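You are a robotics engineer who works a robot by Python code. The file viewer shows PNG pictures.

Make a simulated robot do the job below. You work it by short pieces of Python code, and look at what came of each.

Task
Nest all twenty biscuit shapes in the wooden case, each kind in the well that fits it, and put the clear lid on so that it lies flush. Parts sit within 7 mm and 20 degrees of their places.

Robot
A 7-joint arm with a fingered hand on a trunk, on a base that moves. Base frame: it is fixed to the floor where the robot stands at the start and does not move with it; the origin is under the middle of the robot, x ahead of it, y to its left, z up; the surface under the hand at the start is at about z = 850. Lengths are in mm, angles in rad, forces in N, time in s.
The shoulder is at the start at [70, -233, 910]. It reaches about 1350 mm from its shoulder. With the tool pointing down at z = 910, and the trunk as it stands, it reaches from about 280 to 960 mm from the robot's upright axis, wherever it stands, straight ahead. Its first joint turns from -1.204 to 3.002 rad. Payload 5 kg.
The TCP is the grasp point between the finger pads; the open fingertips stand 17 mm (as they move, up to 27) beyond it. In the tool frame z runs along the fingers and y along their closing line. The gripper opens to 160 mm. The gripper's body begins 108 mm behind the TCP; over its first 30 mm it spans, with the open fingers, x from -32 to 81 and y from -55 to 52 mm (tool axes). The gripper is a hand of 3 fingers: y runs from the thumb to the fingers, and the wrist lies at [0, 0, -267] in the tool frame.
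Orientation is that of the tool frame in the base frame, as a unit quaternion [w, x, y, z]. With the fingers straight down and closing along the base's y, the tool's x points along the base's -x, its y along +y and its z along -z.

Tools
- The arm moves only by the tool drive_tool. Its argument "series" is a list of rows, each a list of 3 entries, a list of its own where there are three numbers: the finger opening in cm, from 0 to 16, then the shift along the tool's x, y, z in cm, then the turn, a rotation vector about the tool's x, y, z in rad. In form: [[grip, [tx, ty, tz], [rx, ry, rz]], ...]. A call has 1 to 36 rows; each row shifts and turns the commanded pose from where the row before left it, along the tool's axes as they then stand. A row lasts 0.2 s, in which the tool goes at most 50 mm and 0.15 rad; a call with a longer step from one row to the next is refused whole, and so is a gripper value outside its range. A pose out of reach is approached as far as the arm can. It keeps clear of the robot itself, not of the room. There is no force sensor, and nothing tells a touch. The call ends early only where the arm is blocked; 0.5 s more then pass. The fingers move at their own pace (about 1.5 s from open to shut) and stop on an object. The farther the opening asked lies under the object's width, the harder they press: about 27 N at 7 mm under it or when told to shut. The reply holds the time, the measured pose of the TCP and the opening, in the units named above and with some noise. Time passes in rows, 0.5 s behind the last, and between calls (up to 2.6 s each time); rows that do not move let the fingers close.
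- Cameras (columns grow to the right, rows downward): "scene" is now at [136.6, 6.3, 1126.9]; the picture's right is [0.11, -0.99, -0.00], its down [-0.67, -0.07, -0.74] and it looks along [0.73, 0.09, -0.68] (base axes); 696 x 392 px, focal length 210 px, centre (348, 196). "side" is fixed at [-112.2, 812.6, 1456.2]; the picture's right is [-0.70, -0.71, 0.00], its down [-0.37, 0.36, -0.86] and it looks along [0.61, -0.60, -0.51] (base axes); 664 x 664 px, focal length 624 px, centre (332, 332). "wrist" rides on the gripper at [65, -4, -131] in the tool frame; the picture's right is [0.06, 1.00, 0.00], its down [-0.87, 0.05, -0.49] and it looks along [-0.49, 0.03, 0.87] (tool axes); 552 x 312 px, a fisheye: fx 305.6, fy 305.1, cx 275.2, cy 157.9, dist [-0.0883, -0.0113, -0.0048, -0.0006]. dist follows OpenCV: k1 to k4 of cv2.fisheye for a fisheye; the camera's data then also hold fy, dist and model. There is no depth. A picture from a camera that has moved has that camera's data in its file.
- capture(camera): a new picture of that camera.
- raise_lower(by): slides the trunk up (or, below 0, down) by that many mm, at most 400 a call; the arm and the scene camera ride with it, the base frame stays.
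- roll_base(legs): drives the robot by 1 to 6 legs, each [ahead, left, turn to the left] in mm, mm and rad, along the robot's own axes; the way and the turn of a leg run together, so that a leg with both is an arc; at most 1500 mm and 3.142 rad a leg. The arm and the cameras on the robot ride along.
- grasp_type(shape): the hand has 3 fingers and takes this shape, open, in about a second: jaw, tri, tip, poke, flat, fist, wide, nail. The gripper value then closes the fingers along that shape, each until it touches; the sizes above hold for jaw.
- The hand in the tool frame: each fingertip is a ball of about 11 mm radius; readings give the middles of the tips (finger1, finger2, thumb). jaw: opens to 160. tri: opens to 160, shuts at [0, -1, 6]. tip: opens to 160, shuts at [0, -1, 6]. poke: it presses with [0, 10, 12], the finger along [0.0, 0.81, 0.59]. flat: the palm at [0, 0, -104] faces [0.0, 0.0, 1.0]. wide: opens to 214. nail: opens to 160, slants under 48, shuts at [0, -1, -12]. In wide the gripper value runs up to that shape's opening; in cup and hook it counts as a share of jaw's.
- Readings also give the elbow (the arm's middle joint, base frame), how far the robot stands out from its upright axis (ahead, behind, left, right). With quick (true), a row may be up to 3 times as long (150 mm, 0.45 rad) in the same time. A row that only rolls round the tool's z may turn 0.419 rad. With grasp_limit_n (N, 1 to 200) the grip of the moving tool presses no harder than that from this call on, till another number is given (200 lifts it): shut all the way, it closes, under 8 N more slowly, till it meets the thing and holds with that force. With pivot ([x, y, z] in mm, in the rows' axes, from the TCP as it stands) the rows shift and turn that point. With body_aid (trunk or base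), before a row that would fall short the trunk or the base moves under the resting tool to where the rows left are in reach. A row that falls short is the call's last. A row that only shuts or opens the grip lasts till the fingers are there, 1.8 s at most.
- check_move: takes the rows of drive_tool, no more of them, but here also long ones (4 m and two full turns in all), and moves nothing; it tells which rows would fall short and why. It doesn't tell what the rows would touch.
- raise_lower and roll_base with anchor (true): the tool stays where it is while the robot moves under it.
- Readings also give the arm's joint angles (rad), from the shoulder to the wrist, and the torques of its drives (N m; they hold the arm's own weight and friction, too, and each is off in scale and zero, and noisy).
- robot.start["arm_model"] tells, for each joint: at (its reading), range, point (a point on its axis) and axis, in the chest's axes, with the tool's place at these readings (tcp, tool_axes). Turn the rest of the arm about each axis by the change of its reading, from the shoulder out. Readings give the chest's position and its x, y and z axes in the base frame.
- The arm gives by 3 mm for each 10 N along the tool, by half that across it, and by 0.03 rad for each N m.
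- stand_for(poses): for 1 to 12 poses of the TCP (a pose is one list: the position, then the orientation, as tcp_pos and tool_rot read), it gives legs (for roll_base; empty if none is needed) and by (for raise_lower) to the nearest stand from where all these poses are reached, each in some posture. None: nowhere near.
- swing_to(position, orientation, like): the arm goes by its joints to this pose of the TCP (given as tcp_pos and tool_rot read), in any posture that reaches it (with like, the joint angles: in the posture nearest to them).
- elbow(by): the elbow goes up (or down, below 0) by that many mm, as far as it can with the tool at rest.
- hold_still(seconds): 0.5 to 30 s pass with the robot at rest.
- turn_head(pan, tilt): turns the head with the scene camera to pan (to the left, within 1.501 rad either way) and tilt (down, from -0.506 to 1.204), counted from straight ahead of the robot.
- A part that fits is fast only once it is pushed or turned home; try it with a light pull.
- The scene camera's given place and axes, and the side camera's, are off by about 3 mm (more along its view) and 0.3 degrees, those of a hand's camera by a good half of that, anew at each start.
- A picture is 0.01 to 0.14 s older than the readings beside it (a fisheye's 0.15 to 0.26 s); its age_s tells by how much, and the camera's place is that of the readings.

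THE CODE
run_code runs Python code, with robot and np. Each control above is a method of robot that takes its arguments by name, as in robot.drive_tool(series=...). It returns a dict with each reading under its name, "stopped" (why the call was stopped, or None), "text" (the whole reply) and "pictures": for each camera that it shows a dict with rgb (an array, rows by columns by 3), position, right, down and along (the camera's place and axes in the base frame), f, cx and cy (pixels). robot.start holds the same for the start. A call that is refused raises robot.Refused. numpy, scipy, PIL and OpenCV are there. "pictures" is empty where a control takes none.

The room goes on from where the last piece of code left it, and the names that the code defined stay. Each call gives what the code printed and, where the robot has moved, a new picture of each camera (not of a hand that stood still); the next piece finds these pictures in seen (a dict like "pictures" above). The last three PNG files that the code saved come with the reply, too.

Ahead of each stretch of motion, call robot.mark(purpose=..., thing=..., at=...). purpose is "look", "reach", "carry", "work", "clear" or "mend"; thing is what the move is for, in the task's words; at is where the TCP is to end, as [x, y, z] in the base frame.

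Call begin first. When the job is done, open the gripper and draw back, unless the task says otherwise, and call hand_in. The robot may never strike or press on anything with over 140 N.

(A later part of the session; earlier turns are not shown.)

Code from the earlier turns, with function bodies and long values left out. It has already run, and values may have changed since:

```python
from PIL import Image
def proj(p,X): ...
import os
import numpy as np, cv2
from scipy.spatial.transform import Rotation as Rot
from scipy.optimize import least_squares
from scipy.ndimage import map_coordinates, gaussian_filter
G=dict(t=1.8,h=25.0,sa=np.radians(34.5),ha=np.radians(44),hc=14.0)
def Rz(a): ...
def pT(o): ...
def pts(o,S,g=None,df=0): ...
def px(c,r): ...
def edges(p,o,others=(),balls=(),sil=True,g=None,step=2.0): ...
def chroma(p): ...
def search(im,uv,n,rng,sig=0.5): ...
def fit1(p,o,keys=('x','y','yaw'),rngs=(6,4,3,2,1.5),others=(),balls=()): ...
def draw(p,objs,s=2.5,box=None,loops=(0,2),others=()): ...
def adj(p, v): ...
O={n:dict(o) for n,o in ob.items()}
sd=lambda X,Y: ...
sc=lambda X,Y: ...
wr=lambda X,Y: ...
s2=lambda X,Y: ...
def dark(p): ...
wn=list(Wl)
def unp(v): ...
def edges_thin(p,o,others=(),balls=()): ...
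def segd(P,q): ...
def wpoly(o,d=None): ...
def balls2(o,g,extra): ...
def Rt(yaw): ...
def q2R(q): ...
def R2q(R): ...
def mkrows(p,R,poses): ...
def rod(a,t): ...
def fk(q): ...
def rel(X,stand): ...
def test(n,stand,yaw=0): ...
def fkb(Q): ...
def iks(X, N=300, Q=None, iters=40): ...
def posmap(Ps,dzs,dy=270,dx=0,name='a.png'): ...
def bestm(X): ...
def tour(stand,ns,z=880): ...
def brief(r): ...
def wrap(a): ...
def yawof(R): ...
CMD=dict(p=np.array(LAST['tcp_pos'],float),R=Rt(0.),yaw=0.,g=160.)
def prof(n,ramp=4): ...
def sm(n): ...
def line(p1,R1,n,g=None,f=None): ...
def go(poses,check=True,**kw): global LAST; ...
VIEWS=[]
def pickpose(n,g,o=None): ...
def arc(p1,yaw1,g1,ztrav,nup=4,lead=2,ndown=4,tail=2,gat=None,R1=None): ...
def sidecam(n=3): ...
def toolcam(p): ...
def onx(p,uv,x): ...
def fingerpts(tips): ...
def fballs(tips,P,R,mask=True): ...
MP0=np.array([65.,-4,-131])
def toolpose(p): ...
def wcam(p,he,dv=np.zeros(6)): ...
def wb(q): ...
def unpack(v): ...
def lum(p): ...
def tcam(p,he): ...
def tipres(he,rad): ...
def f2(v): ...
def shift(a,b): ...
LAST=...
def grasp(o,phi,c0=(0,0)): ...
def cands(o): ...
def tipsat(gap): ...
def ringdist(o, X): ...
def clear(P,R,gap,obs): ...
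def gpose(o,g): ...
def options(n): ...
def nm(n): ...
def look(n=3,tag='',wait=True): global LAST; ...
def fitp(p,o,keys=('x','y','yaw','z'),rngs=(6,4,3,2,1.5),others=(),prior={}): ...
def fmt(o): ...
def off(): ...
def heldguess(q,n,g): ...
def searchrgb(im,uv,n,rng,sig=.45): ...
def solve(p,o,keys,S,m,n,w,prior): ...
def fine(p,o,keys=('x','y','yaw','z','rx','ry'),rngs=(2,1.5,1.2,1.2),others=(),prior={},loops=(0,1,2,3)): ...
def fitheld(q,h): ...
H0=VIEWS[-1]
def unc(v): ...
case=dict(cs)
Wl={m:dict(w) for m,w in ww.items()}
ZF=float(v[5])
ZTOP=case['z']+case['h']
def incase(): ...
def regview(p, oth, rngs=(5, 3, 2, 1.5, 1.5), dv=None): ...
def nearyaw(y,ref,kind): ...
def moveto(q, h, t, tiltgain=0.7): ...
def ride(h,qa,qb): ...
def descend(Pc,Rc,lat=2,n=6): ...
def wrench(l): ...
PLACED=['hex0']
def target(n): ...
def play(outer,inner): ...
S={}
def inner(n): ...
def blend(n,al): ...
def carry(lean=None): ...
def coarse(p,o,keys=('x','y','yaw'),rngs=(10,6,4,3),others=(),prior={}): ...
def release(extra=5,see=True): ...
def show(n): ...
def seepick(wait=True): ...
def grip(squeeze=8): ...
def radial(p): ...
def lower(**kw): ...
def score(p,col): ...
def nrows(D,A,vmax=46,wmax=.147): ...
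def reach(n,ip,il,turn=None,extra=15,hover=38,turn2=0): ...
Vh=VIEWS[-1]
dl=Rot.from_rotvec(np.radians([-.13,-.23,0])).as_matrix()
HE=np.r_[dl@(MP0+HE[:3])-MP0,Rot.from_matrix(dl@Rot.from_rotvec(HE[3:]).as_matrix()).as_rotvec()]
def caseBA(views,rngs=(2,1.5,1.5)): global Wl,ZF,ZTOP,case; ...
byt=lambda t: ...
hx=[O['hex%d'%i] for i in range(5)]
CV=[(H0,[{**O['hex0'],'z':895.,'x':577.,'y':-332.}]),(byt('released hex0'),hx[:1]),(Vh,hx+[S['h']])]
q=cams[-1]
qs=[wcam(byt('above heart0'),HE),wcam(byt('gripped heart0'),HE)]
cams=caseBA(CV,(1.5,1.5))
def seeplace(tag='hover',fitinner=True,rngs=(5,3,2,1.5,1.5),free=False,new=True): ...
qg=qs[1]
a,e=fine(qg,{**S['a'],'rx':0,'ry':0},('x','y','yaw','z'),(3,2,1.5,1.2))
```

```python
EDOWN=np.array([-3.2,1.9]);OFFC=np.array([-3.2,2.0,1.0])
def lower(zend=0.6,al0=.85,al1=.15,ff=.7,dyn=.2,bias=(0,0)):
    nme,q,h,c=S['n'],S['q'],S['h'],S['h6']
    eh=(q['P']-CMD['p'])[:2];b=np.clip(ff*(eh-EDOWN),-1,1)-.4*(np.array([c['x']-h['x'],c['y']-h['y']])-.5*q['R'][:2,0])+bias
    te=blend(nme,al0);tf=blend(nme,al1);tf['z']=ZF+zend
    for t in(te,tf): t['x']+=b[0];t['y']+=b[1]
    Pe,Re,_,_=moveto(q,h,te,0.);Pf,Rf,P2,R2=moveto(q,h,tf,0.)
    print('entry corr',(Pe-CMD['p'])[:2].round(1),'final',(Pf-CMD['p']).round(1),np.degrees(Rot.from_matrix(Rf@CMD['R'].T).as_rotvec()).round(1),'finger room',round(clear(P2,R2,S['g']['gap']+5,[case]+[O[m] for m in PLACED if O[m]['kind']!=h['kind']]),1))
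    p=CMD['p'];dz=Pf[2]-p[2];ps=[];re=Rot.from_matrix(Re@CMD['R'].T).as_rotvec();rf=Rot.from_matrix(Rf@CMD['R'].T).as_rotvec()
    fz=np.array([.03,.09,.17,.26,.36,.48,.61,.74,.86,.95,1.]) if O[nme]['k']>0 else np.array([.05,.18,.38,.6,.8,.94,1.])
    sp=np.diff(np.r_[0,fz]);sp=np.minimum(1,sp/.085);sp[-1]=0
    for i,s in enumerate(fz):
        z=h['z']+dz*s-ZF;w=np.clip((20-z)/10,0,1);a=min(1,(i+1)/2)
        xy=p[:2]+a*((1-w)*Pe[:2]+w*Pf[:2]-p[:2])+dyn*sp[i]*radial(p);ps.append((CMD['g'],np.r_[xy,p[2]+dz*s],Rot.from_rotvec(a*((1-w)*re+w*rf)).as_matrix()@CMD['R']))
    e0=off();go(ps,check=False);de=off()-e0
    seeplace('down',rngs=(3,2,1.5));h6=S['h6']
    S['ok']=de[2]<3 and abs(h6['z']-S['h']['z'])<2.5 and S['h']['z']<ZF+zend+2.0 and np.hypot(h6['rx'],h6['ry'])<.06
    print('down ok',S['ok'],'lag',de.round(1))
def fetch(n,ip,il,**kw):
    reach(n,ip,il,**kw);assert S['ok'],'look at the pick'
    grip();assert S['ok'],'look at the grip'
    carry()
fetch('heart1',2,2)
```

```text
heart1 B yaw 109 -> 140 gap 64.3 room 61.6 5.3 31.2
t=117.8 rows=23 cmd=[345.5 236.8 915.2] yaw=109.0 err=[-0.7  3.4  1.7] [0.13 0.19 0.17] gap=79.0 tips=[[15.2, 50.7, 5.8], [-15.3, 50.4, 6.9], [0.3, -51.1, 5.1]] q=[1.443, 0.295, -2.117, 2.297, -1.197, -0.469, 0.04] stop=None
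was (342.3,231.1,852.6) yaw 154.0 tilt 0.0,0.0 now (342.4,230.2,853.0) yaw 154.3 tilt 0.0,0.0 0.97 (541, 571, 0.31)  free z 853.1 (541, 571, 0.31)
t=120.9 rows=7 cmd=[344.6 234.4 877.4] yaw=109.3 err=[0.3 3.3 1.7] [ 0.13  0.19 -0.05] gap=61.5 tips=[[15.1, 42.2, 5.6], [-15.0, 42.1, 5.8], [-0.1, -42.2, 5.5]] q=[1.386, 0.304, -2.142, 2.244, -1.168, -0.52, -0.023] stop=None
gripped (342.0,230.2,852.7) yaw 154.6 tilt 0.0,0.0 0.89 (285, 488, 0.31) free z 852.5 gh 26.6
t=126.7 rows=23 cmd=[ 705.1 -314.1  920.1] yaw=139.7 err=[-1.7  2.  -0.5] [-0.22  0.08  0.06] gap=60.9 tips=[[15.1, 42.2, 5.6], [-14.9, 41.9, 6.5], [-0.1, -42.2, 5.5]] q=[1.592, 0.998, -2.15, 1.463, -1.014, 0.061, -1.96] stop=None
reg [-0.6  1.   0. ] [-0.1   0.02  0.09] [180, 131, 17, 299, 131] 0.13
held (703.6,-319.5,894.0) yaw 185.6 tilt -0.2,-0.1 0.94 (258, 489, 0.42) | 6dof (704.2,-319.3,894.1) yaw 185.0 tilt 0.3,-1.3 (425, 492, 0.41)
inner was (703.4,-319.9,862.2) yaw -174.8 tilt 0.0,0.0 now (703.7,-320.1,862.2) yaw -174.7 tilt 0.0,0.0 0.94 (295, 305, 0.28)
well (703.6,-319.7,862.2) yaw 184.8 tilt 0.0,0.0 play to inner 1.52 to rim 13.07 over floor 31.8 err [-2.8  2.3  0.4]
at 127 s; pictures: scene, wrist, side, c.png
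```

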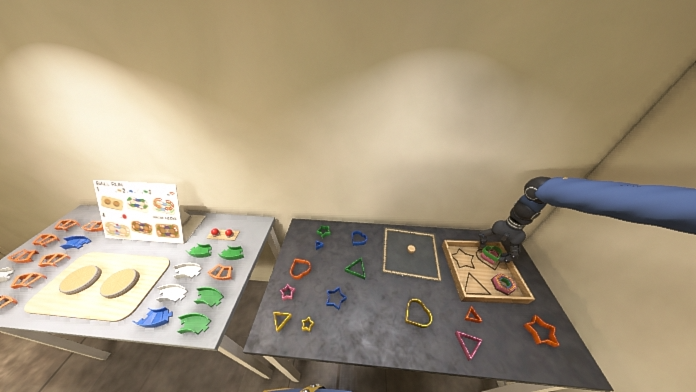

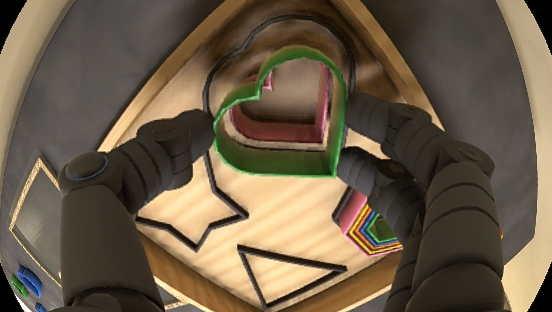

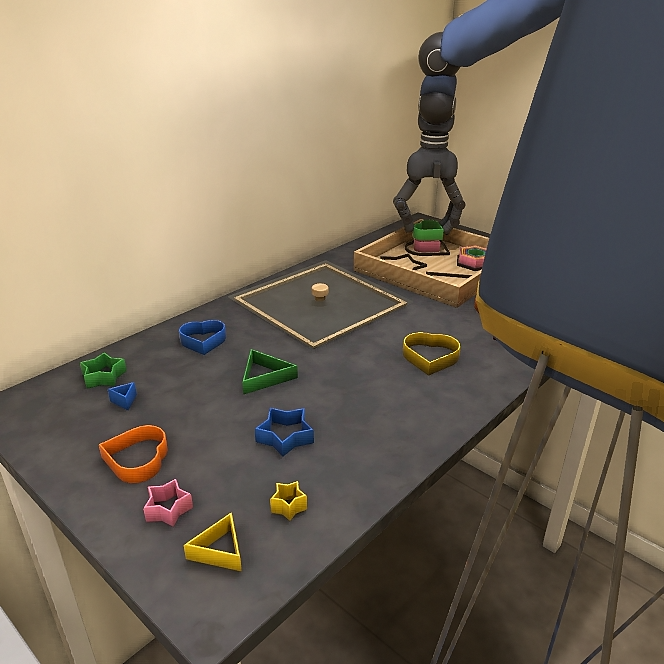

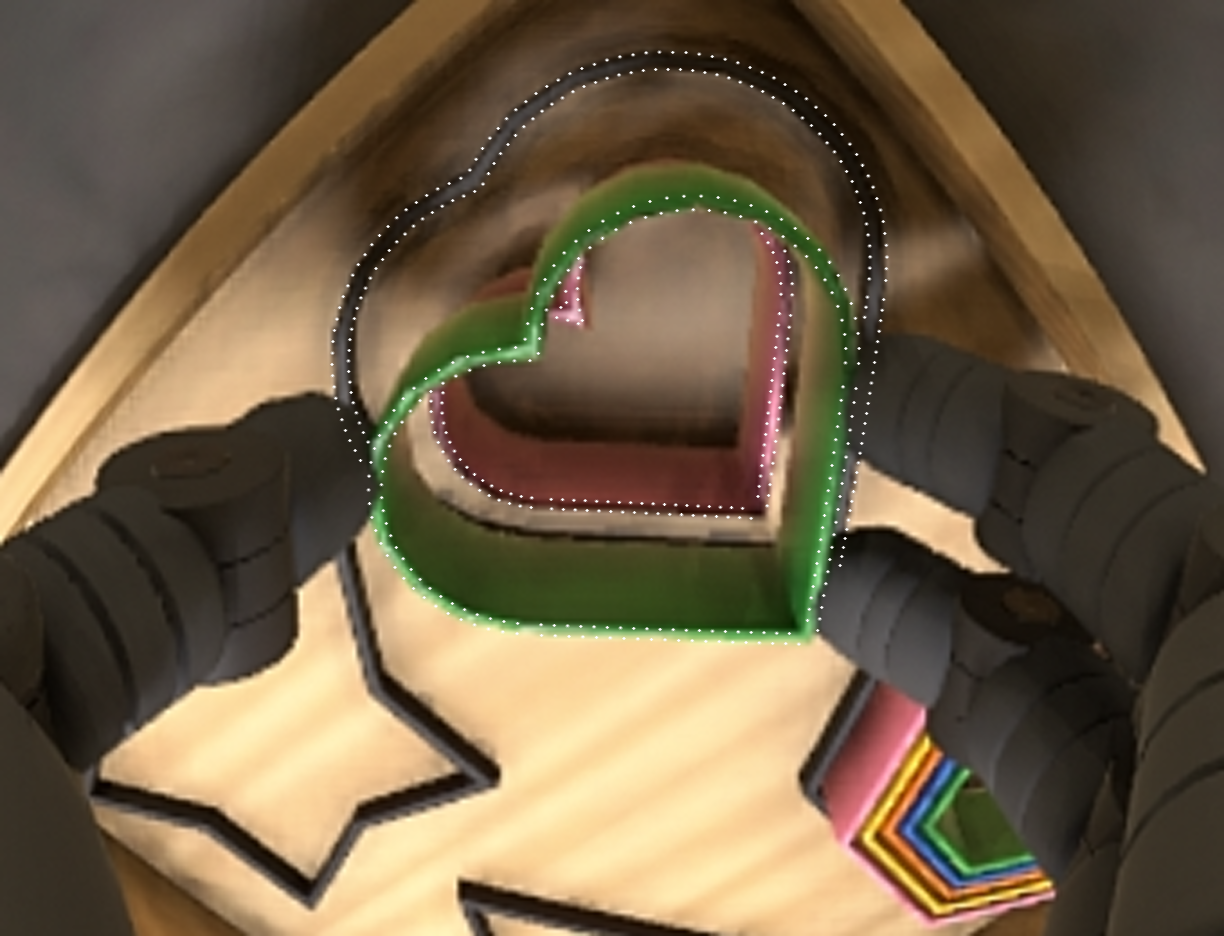

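```python
lower()
assert S['ok']
release(extra=7)
os.replace('c.png','b.png')
fetch('heart2',2,2)
```

```text
entry corr [ 0.3 -0.4] final [  0.3  -0.2 -31.2] [ 0.  -0.  -0.7] finger room 6.4
t=129.9 rows=11 cmd=[ 705.4 -314.2  888.9] yaw=139.0 err=[-1.5  2.   0.2] [-0.07  0.15 -0.3 ] gap=60.9 tips=[[15.1, 42.2, 5.6], [-14.9, 41.9, 6.5], [-0.1, -42.2, 5.5]] q=[1.541, 0.977, -2.145, 1.421, -0.977, 0.061, -1.953] stop=None
reg [-0.4  0.1  0.2] [-0.05  0.05  0.11] [182, 130, 36, 179, 77] 0.15
held (704.4,-319.4,862.7) yaw 184.3 tilt -0.0,0.0 0.62 (295, 486, 0.35) | 6dof (705.2,-319.5,863.2) yaw 184.0 tilt -0.2,-1.5 (392, 489, 0.35)
inner was (703.7,-320.1,862.2) yaw -174.7 tilt 0.0,0.0 now (704.0,-319.3,862.2) yaw -175.6 tilt 0.0,0.0 0.96 (384, 391, 0.34)
well (703.6,-319.7,862.2) yaw 184.8 tilt 0.0,0.0 play to inner 1.86 to rim 12.42 over floor 0.4 err [-2.3  2.4  0.3]
down ok True lag [ 0.1 -0.3  0.2]
t=131.4 rows=1 cmd=[ 705.4 -314.2  888.9] yaw=139.0 err=[-1.3  2.1  0.4] [-0.07  0.15 -0.3 ] gap=70.6 tips=[[15.5, 45.9, 6.5], [-15.6, 45.5, 6.8], [-0.6, -46.4, 4.6]] q=[1.541, 0.977, -2.145, 1.422, -0.977, 0.061, -1.953] stop=None
reg [-0.5  0.1  0.2] [-0.06  0.05  0.11] [187, 135, 37, 179, 77] 0.15
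released (704.1,-319.4,862.2) yaw 184.2 tilt 0.0,0.0 (346, 437, 0.38) | 6dof (704.9,-319.9,863.1) yaw 184.4 tilt -1.1,-1.1 (407, 435, 0.3)
heart2 B yaw 101 -> 140 gap 72.2 room 45.0 3.7 30.6
t=136.2 rows=22 cmd=[740.4 297.6 915.2] yaw=101.4 err=[-0.2  3.9  0.9] [ 0.13  0.34 -0.26] gap=86.0 tips=[[15.3, 53.1, 5.8], [-14.6, 55.0, 7.1], [-0.7, -54.9, 4.9]] q=[1.431, 0.236, -1.88, 1.412, -1.213, -0.082, -0.581] stop=None
was (736.3,292.2,852.6) yaw 146.4 tilt 0.0,0.0 now (738.8,293.4,852.0) yaw 146.5 tilt 0.0,0.0 0.97 (540, 587, 0.3)  free z 851.8 (539, 587, 0.3)
t=139.5 rows=7 cmd=[741.5 297.2 877.1] yaw=101.5 err=[0.  3.6 2. ] [ 0.06  0.25 -0.39] gap=69.3 tips=[[14.8, 45.0, 5.9], [-15.7, 45.9, 6.0], [-0.4, -45.9, 3.7]] q=[1.389, 0.22, -1.897, 1.361, -1.176, -0.101, -0.614] stop=None
gripped (738.0,294.1,852.4) yaw 146.7 tilt 0.0,0.0 0.92 (286, 506, 0.35) free z 852.6 gh 26.8
t=144.2 rows=22 cmd=[ 706.1 -314.2  920.3] yaw=139.2 err=[-1.2  2.1 -0.9] [ 0.19  0.17 -0.12] gap=68.8 tips=[[14.8, 45.0, 5.9], [-15.7, 45.9, 6.0], [0.7, -45.5, 4.7]] q=[1.578, 1.007, -2.107, 1.459, -1.045, 0.056, -1.96] stop=None
reg [-1.2 -0.1  0.7] [-0.1   0.08  0.04] [196, 107, 18, 299, 124] 0.12
held (705.1,-318.7,893.8) yaw 184.6 tilt 0.1,-0.1 0.7 (253, 498, 0.39) | 6dof (705.3,-318.6,893.7) yaw 184.2 tilt 0.5,-0.7 (415, 504, 0.38)
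inner was (704.1,-319.4,862.2) yaw 184.2 tilt 0.0,0.0 now (704.1,-319.3,862.2) yaw 184.1 tilt 0.0,0.0 1.0 (253, 283, 0.36)
well (703.6,-319.7,862.2) yaw 184.8 tilt 0.0,0.0 play to inner 1.02 to rim 7.58 over floor 31.5 err [-2.2  2.5  0.2]
at 145 s; pictures: scene, wrist, side, b.png, c.png
```

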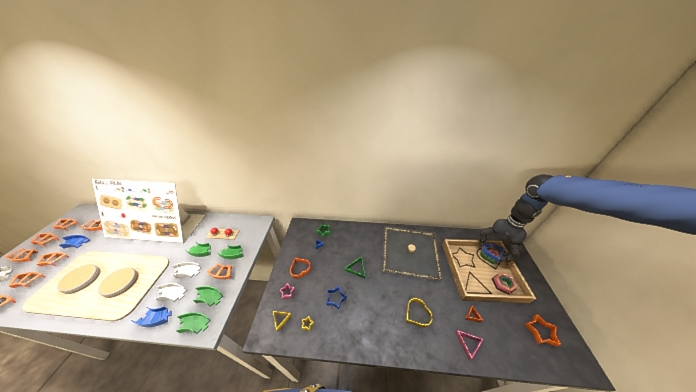

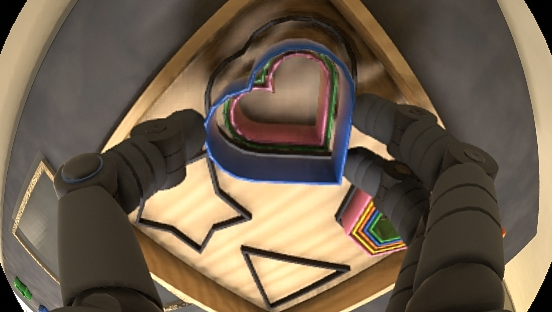

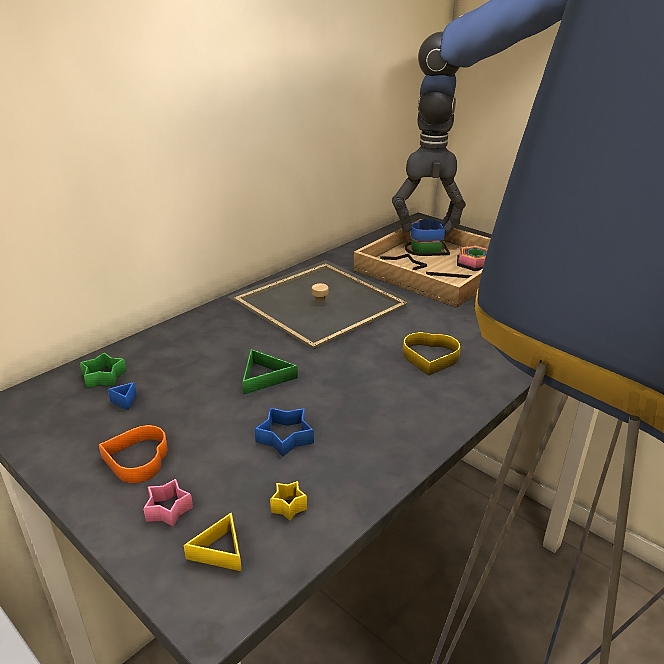

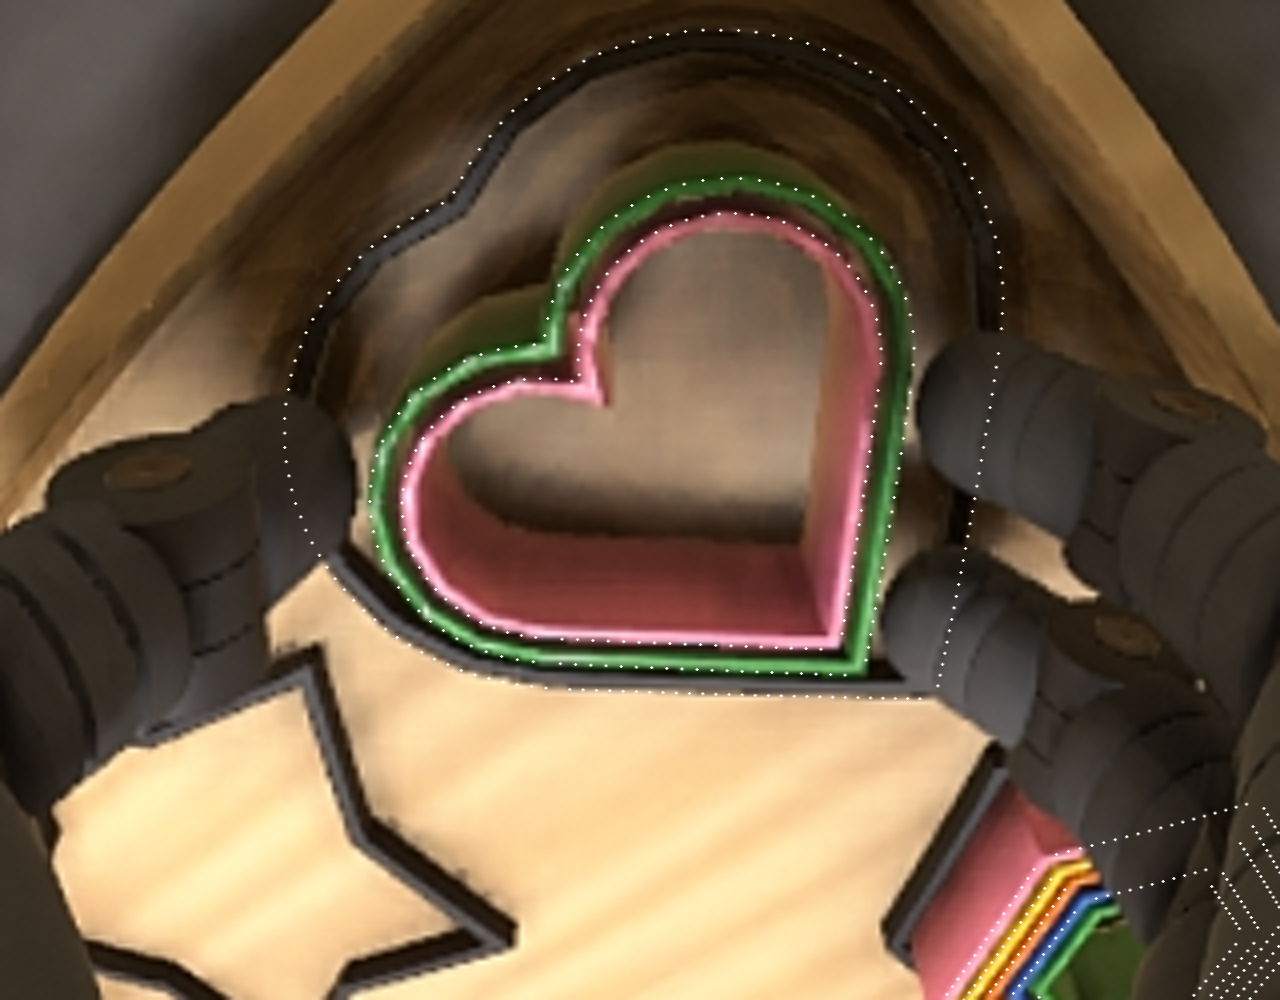

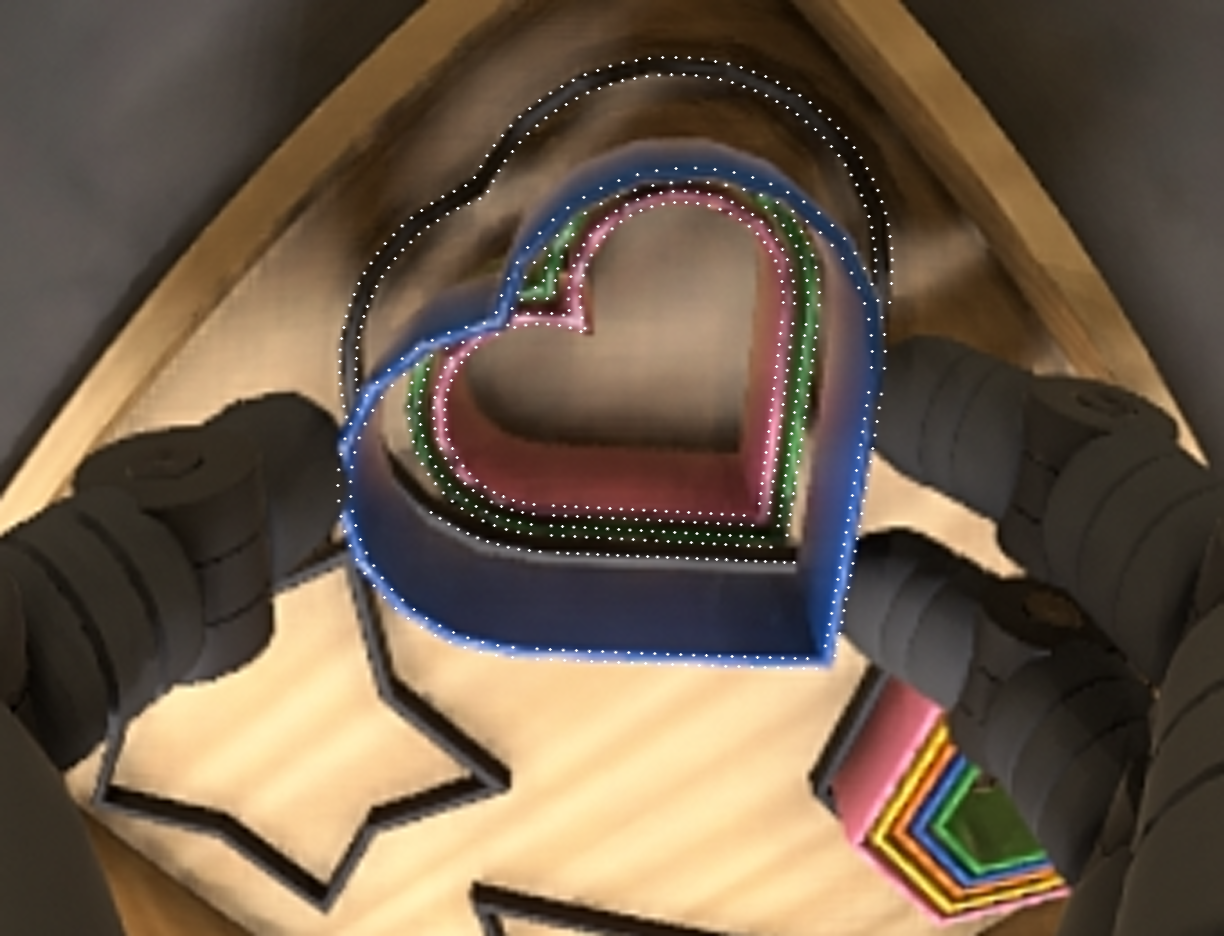

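```python
EDOWN=np.array([-2.5,2.2]);OFFC=np.array([-2.5,2.2,.4])
lower(ff=.5)
assert S['ok']
release(extra=6)
os.replace('c.png','b.png')
GH=28.0
show('heart3')
fetch('heart3',2,2)
```

```text
entry corr [-0.8 -0.7] final [ -1.2  -0.9 -30.9] [-0.  -0.   0.1] finger room 4.3
t=147.2 rows=11 cmd=[ 704.9 -315.1  889.4] yaw=139.3 err=[-3.1  2.7  0.5] [ 0.19  0.18 -0.23] gap=68.8 tips=[[14.8, 45.0, 5.9], [-15.7, 45.9, 6.0], [0.7, -45.5, 4.7]] q=[1.531, 0.991, -2.107, 1.428, -1.004, 0.051, -1.967] stop=None
reg [-0.1  0.6 -0.6] [-0.01  0.12  0.11] [187, 93, 39, 182, 74] 0.15
held (704.0,-319.0,862.6) yaw 184.6 tilt 0.2,-0.0 0.46 (275, 501, 0.39) | 6dof (704.9,-319.3,863.8) yaw 184.6 tilt -0.3,-1.4 (411, 502, 0.36)
inner was (704.1,-319.3,862.2) yaw 184.1 tilt 0.0,0.0 now (704.3,-319.5,862.2) yaw 184.3 tilt 0.0,0.0 0.97 (367, 380, 0.33)
well (703.6,-319.7,862.2) yaw 184.8 tilt 0.0,0.0 play to inner 1.53 to rim 8.58 over floor 0.4 err [-2.2  3.1  0. ]
down ok True lag [-2.1  0.1  1.1]
t=148.8 rows=1 cmd=[ 704.9 -315.1  889.4] yaw=139.3 err=[-2.9  2.7  0.8] [ 0.19  0.18 -0.23] gap=77.8 tips=[[15.3, 49.8, 6.3], [-15.4, 50.1, 4.7], [0.3, -51.1, 4.9]] q=[1.531, 0.991, -2.107, 1.429, -1.004, 0.051, -1.967] stop=None
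reg [-0.1  0.6 -0.4] [-0.01  0.09  0.08] [191, 104, 41, 182, 71] 0.14
released (704.0,-319.4,862.2) yaw 184.7 tilt 0.0,0.0 (346, 449, 0.38) | 6dof (704.4,-319.9,862.7) yaw 185.0 tilt -1.6,-0.5 (399, 453, 0.31)
heart3 pick [(0, 'v', -49, 50), (1, 'A', -94, 12), (2, 'B', -4, 68)] 
   place [(0, 'v', 95, -5.1, 19), (1, 'A', 50, 2.1, 30), (2, 'B', 140, 3.1, 30)]
heart3 B yaw -4 -> 140 gap 80.2 room 68.5 3.1 30.2
t=154.7 rows=27 cmd=[547.5 531.4 916.7] yaw=-3.9 err=[0.6 3.5 0.9] [-0.23  0.01 -0.45] gap=93.9 tips=[[15.1, 57.8, 6.4], [-15.1, 58.6, 6.4], [0.7, -58.6, 4.3]] q=[1.424, -0.113, -1.913, 1.532, -1.243, -0.136, 1.723] stop=None
was (540.5,537.4,852.6) yaw 41.1 tilt 0.0,0.0 now (540.8,539.3,852.2) yaw 41.7 tilt 0.0,0.0 0.84 (592, 611, 0.3)  free z 852.0 (594, 611, 0.3)
t=158.4 rows=7 cmd=[546.3 531.9 878.4] yaw=-3.3 err=[0.2 2.8 1.7] [-0.11  0.12 -0.22] gap=76.7 tips=[[15.8, 50.1, 6.2], [-15.5, 48.8, 5.6], [-0.6, -49.9, 4.6]] q=[1.388, -0.124, -1.951, 1.489, -1.201, -0.155, 1.681] stop=None
gripped (540.7,539.6,852.1) yaw 41.6 tilt 0.0,0.0 0.83 (308, 530, 0.3) free z 852.0 gh 28.2
t=164.8 rows=27 cmd=[ 704.1 -314.   922.3] yaw=139.8 err=[-2.8  2.1 -0.1] [-0.14  0.29 -0.06] gap=76.3 tips=[[15.8, 50.1, 6.2], [-15.5, 48.8, 5.6], [-0.6, -49.9, 4.6]] q=[1.611, 1.005, -2.15, 1.477, -1.033, 0.063, -1.957] stop=None
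reg [-0.6  0.4  0.3] [-0.06  0.01  0.08] [174, 120, 15, 308, 138] 0.13
held (702.5,-318.8,894.7) yaw 184.7 tilt -0.2,0.4 0.86 (286, 531, 0.4) | 6dof (702.1,-318.6,893.9) yaw 184.9 tilt -0.4,0.6 (472, 534, 0.3)
inner was (704.0,-319.4,862.2) yaw 184.7 tilt 0.0,0.0 now (704.2,-319.4,862.2) yaw 184.8 tilt 0.0,0.0 0.95 (244, 285, 0.31)
well (703.6,-319.7,862.2) yaw 184.8 tilt 0.0,0.0 play to inner 0.29 to rim 4.03 over floor 32.5 err [-3.4  2.6  0.6]
at 165 s; pictures: scene, wrist, side, b.png, c.png
```

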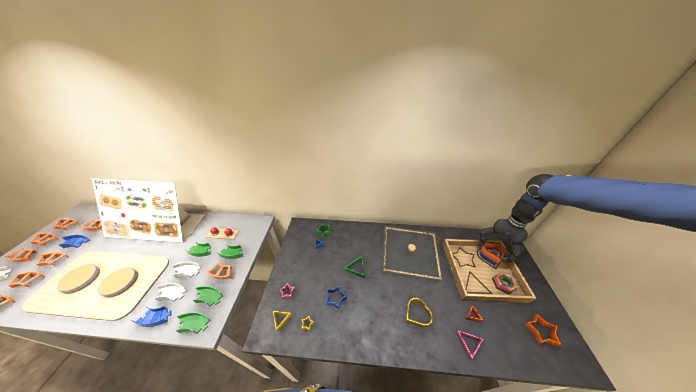

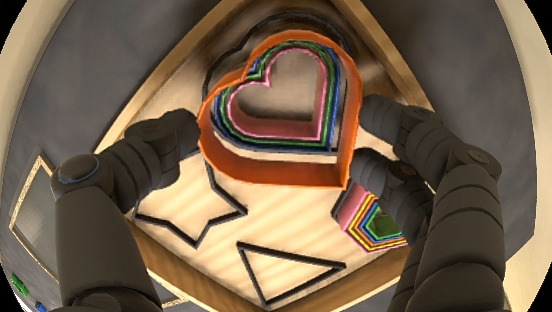

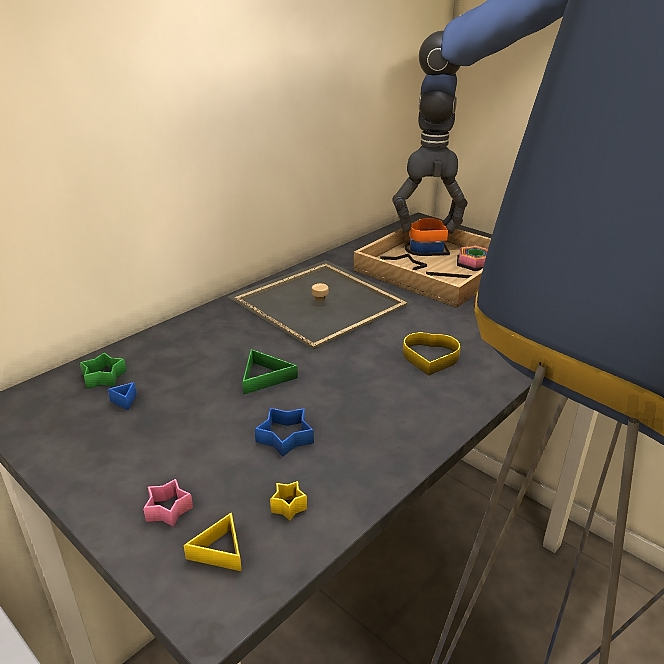

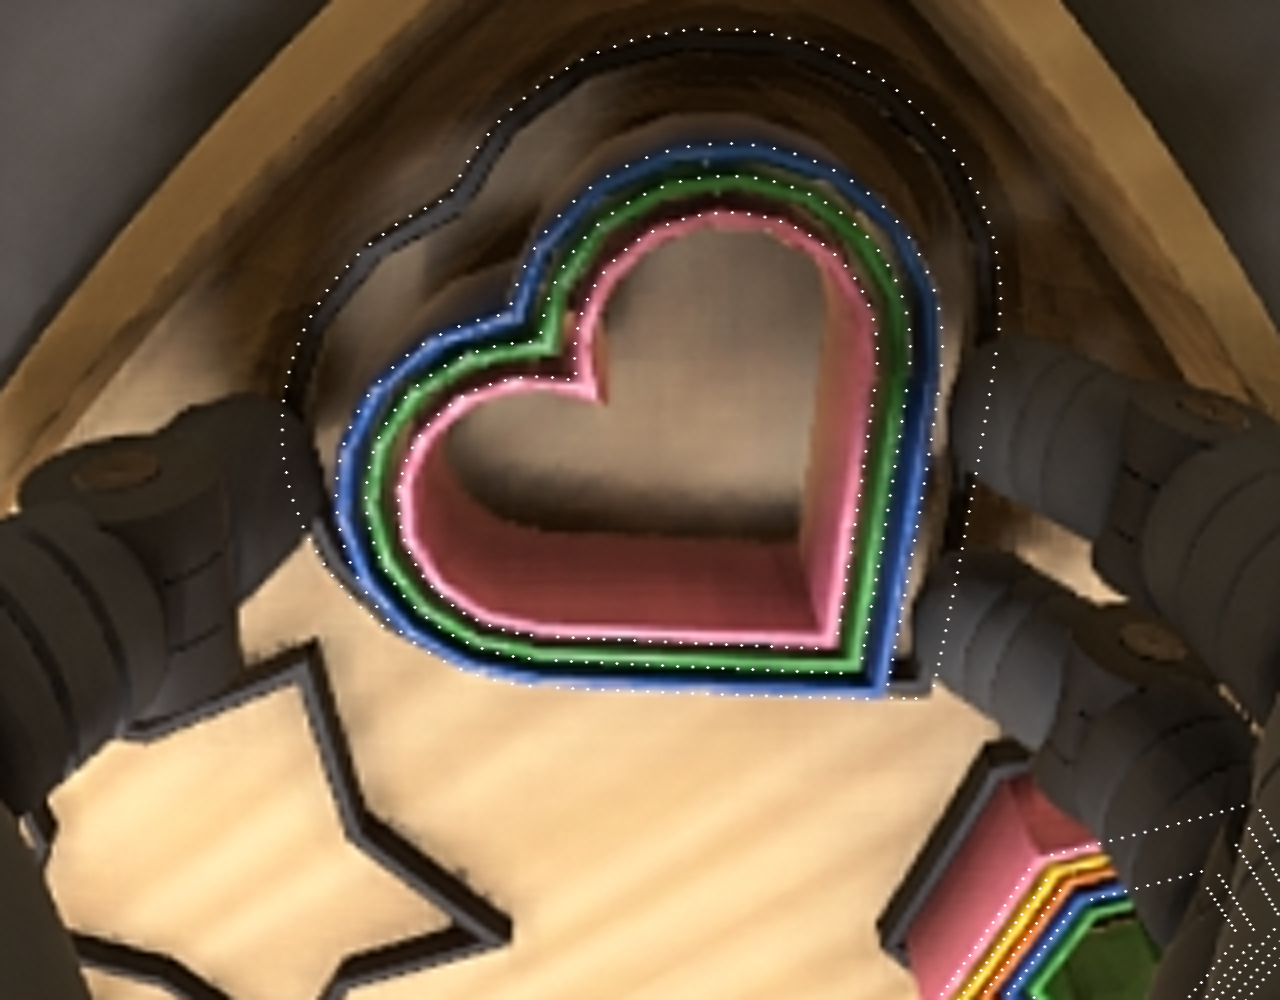

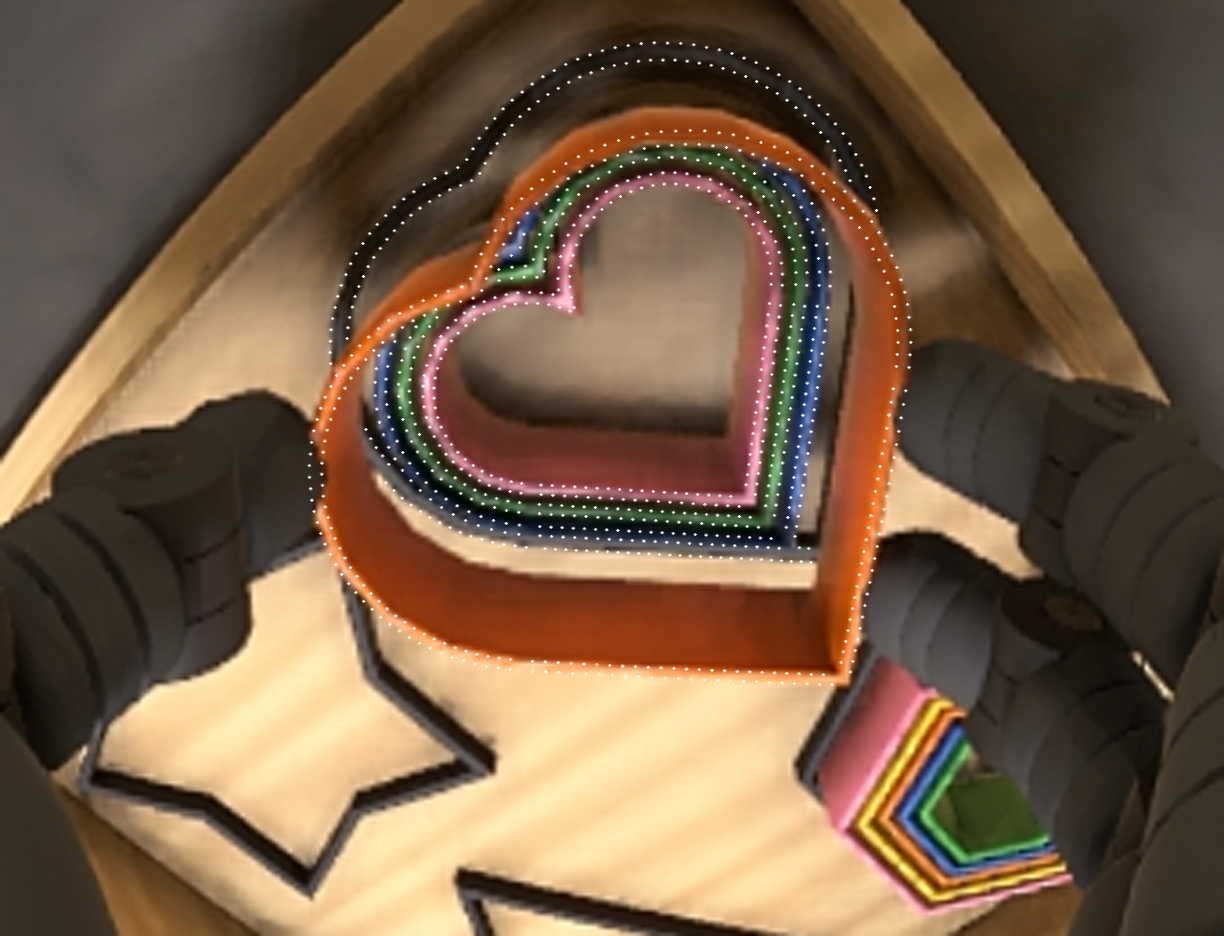

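```python
lower(ff=.5,zend=.8)
print(LAST['joint torques'])
```

```text
entry corr [ 1.4 -0.7] final [  1.   -0.8 -31.7] [0.  0.  0.1] finger room 3.8
t=167.8 rows=11 cmd=[ 705.1 -314.8  890.7] yaw=139.9 err=[-3.1  2.2  0.4] [-0.14  0.29 -0.15] gap=76.3 tips=[[15.8, 50.1, 6.2], [-15.5, 48.8, 5.6], [-0.6, -49.9, 4.6]] q=[1.559, 0.986, -2.147, 1.436, -0.991, 0.061, -1.965] stop=None
reg [-0.2  0.5 -0.1] [-0.    0.02 -0.03] [178, 67, 36, 187, 74] 0.14
held (702.7,-321.4,862.6) yaw 184.4 tilt -0.1,0.4 0.6 (237, 533, 0.42) | 6dof (702.4,-321.9,862.8) yaw 184.9 tilt -1.0,1.5 (374, 532, 0.47)
inner was (704.2,-319.4,862.2) yaw 184.8 tilt 0.0,0.0 now (704.1,-319.7,862.2) yaw 184.9 tilt 0.0,0.0 0.98 (382, 398, 0.28)
well (703.6,-319.7,862.2) yaw 184.8 tilt 0.0,0.0 play to inner -0.09 to rim 3.45 over floor 0.3 err [-3.3  2.4  0.1]
down ok True lag [-0.5  0.1  0.6]
[41.83, 1.32, 17.1, -4.86, -0.3, -0.1, 0.19]
at 168 s; pictures: scene, wrist, side, c.png
```

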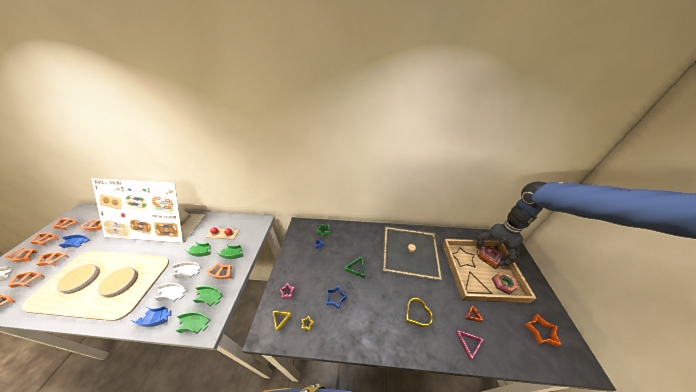

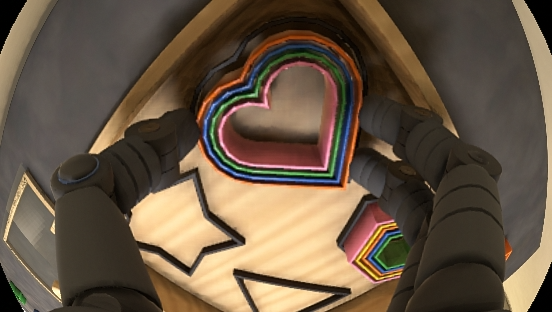

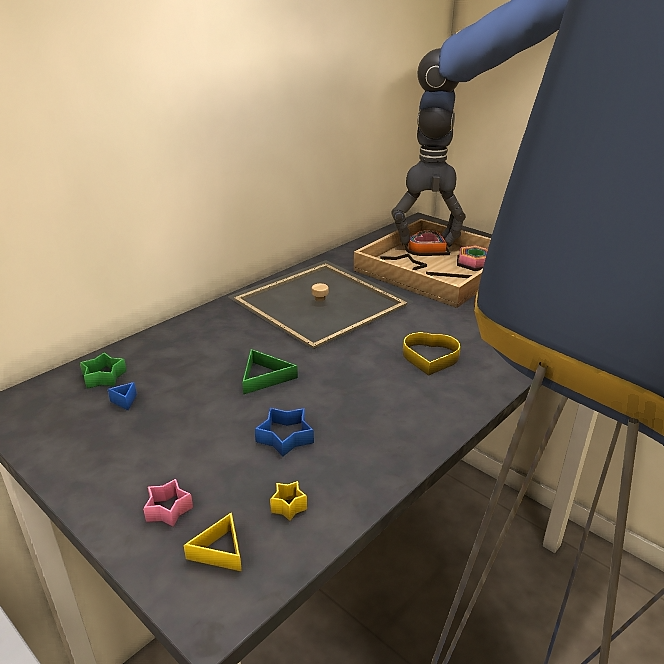

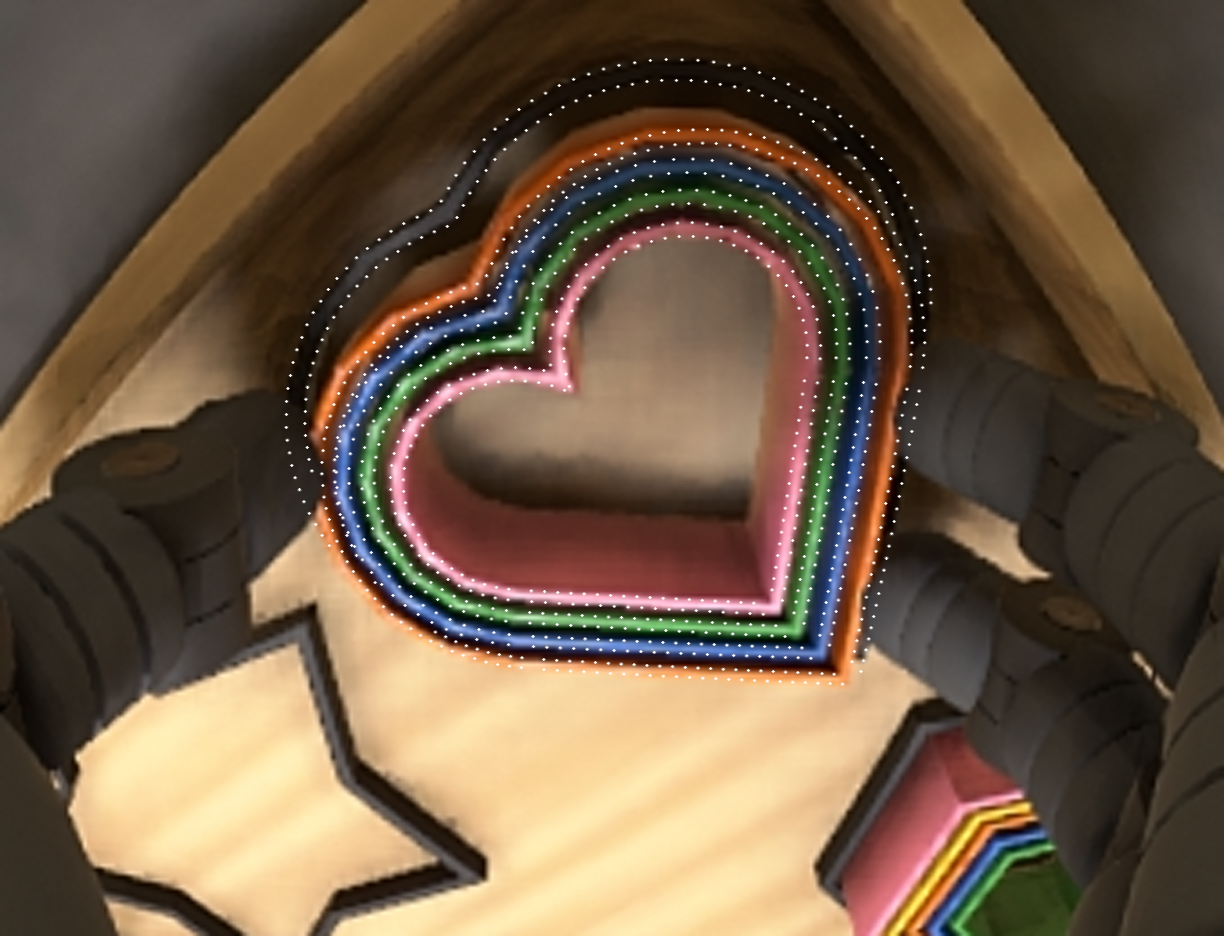

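```python
def quality(q,o,others=(),loops=(0,1)):
    S_,uv,n=edges(q,o,others,wb(q),sil=False,step=1.2);k=np.isin(S_[2],loops);m,b=searchrgb(q['rgb'],uv[k],n[k],1.2)
    d=abs(((m-uv[k])*n[k]).sum(1));mid=(S_[0][k],S_[1][k],np.zeros(k.sum(),int))
    X=pts({**o,'d':o['d']-G['t']/2},mid);u=proj(q,X);sc=map_coordinates(score(q,o['col']),[u[:,1],u[:,0]],order=1)
    return float((np.clip((b-3)/10,0,1)*np.exp(-.5*(d/.6)**2)).mean()+.5*(sc>15).mean())
def bestfit(q,h,others=(),starts=()):
    c=[h,coarse(q,h,('x','y','yaw'),(4,3,2),others=others)[0]]+[{**h,'x':h['x']+d[0],'y':h['y']+d[1]} for d in starts]
    c=[fine(q,a,('x','y','yaw'),others=others,loops=(0,1)) for a in c];c=[(quality(q,a,others),a,e) for a,e in c if e];c.sort(key=lambda a:-a[0]);return c[0]
ST4=((1.2,0),(-1.2,0),(0,1.2),(0,-1.2))
def seeplace(tag='hover',fitinner=True,rngs=(5,3,2,1.5,1.5),free=False,new=True):
    n=S['n'];qa=S['q']
    if new: look(3,tag+' '+n)
    V_=VIEWS[-1]
    q0=wcam(V_,HE,qa.get('dv',np.zeros(6)));h=ride(S['h'],qa,q0)
    q=regview(V_,[h]+incase(),rngs);h=ride(S['h'],qa,q)
    s,b,e=bestfit(q,h,starts=ST4);c,e2=fine(q,b,prior={'z':(b['z'],1.)})
    print('held',fmt(b),round(s,2),e,'slip',np.round([b['x']-h['x'],b['y']-h['y']],1),'| 6dof',fmt(c),e2)
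    if free: b=c
    S.update(q=q,h=b,h6=c);ins=[m for m in PLACED if O[m]['kind']==h['kind']]
    if ins and fitinner:
        m=ins[-1];oth=[b,case]+[O[k] for k in PLACED if k!=m]
        s,a2,e=bestfit(q,O[m],oth,ST4);a2,e=fine(q,a2,('x','y','yaw'),(1.2,),others=oth);print('inner was',fmt(O[m]),'now',fmt(a2),round(s,2),e)
        if e and e[0]>40: O[m]=a2
    t=target(n);print('well',fmt(t),'play to inner',round(play(b,O[ins[-1]]),2) if ins else None,'to rim',round(play(Wl[h['kind']],b),2),'over floor',round(b['z']-ZF,1),'err',(q['P']-CMD['p']).round(1))
    Image.fromarray(draw(q,[b]+[O[m] for m in ins]+[Wl[h['kind']]],3.6,(110,0,450,260),loops=(0,1),others=[case])).save('c.png')
def release(extra=5):
    n=S['n'];robot.mark(purpose='clear',thing=nm(n),at=(np.array(LAST['tcp_pos'])+[0,0,70]).tolist())
    go([(S['g']['gap']+extra,CMD['p'],CMD['R'])],check=False)
    O[n]={**S['h'],'z':ZF,'rx':0.,'ry':0.}
    look(2,'released '+n,wait=False);q=regview(VIEWS[-1],[O[n]]+incase(),(2,1.5),S['q']['dv'])
    s,b,e=bestfit(q,O[n],incase(),ST4);c,e2=fine(q,b,others=incase())
    print('released',fmt(b),round(s,2),e,'| 6dof',fmt(c),e2);O[n]=b;PLACED.append(n)
    Image.fromarray(draw(q,[b,Wl[b['kind']]],2.8,(110,0,450,260),loops=(0,),others=[case]+[O[m] for m in PLACED[:-1]])).save('b.png')
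seeplace(new=False,rngs=(2,1.5))
release(extra=6)
GH=28.5;EDOWN=np.array([-2.8,2.4]);OFFC=np.array([-2.8,2.4,.4])
show('heart4')
fetch('heart4',2,2)
```

```text
reg [-0.2  0.4 -0. ] [-0.01  0.   -0.03] [178, 60, 36, 187, 74] 0.14
held (703.9,-322.2,862.6) yaw 185.2 tilt -0.1,0.4 0.93 (255, 530, 0.4) slip [ 1.2 -0.8] | 6dof (704.2,-323.0,863.4) yaw 186.0 tilt -2.6,-0.2 (385, 529, 0.4)
inner was (704.1,-319.7,862.2) yaw 184.9 tilt 0.0,0.0 now (704.1,-319.7,862.2) yaw 184.9 tilt 0.0,0.0 1.26 (381, 398, 0.28)
well (703.6,-319.7,862.2) yaw 184.8 tilt 0.0,0.0 play to inner -0.38 to rim 2.86 over floor 0.4 err [-3.3  2.4  0.1]
t=169.3 rows=1 cmd=[ 705.1 -314.8  890.7] yaw=139.9 err=[-3.1  2.1  0.3] [-0.14  0.29 -0.15] gap=85.0 tips=[[15.5, 52.7, 5.5], [-15.7, 53.0, 6.8], [0.0, -54.7, 4.7]] q=[1.559, 0.986, -2.149, 1.436, -0.991, 0.061, -1.965] stop=None
reg [-0.2  0.5  0.1] [-0.02  0.02 -0.03] [191, 74, 37, 187, 66] 0.13
released (703.9,-320.1,862.2) yaw 184.8 tilt 0.0,0.0 0.96 (354, 453, 0.28) | 6dof (704.4,-320.3,862.8) yaw 184.8 tilt -0.2,-0.9 (410, 454, 0.32)
heart4 pick [(0, 'v', 34, 99), (1, 'A', -11, 57), (2, 'B', 79, 99)] 
   place [(0, 'v', 95, -7.9, 16), (1, 'A', 50, 0.1, 30), (2, 'B', 140, 1.7, 30)]
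heart4 B yaw 79 -> 140 gap 88.3 room 99 1.7 29.6
t=173.4 rows=18 cmd=[420.7  44.3 917.2] yaw=78.6 err=[-0.4  4.5  1.1] [ 0.09  0.07 -0.33] gap=99.2 tips=[[15.5, 62.3, 5.5], [-15.5, 62.2, 5.1], [-0.1, -64.1, 5.0]] q=[1.447, 0.801, -2.07, 2.281, -1.162, -0.445, 0.044] stop=None
was (414.2,40.5,852.6) yaw 123.6 tilt 0.0,0.0 now (416.7,39.2,852.2) yaw 124.3 tilt 0.0,0.0 0.91 (663, 723, 0.28)  free z 852.0 (668, 723, 0.3)
t=176.6 rows=7 cmd=[422.3  40.9 879.5] yaw=79.3 err=[-0.   3.9  2.3] [ 0.09  0.07 -0.42] gap=84.0 tips=[[14.7, 49.7, 6.5], [-15.5, 49.3, 6.1], [0.0, -56.8, 5.5]] q=[1.386, 0.803, -2.077, 2.222, -1.114, -0.482, -0.037] stop=None
gripped (419.9,38.7,852.1) yaw 123.8 tilt 0.0,0.0 0.86 (368, 634, 0.27) free z 852.1 gh 29.2
t=180.6 rows=18 cmd=[ 703.  -317.6  923.4] yaw=140.3 err=[-3.5  2.3  0.4] [-0.18  0.19 -0.44] gap=84.0 tips=[[14.7, 49.7, 6.5], [-15.5, 49.3, 6.1], [0.0, -56.8, 5.5]] q=[1.602, 1.012, -2.138, 1.471, -1.035, 0.059, -1.967] stop=None
reg [-0.7 -0.2 -0.2] [0.   0.03 0.02] [168, 46, 12, 306, 138] 0.13
held (703.5,-320.0,894.4) yaw 184.7 tilt -0.2,0.1 1.04 (341, 635, 0.3) slip [0.2 0.3] | 6dof (703.8,-320.2,894.8) yaw 184.9 tilt -0.7,-0.1 (542, 633, 0.33)
inner was (703.9,-320.1,862.2) yaw 184.8 tilt 0.0,0.0 now (704.2,-320.4,862.2) yaw 184.8 tilt 0.0,0.0 0.97 (260, 331, 0.25)
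well (703.6,-319.7,862.2) yaw 184.8 tilt 0.0,0.0 play to inner 1.32 to rim 1.11 over floor 32.1 err [-3.2  2.2  0.2]
at 181 s; pictures: scene, wrist, side, b.png, c.png
```

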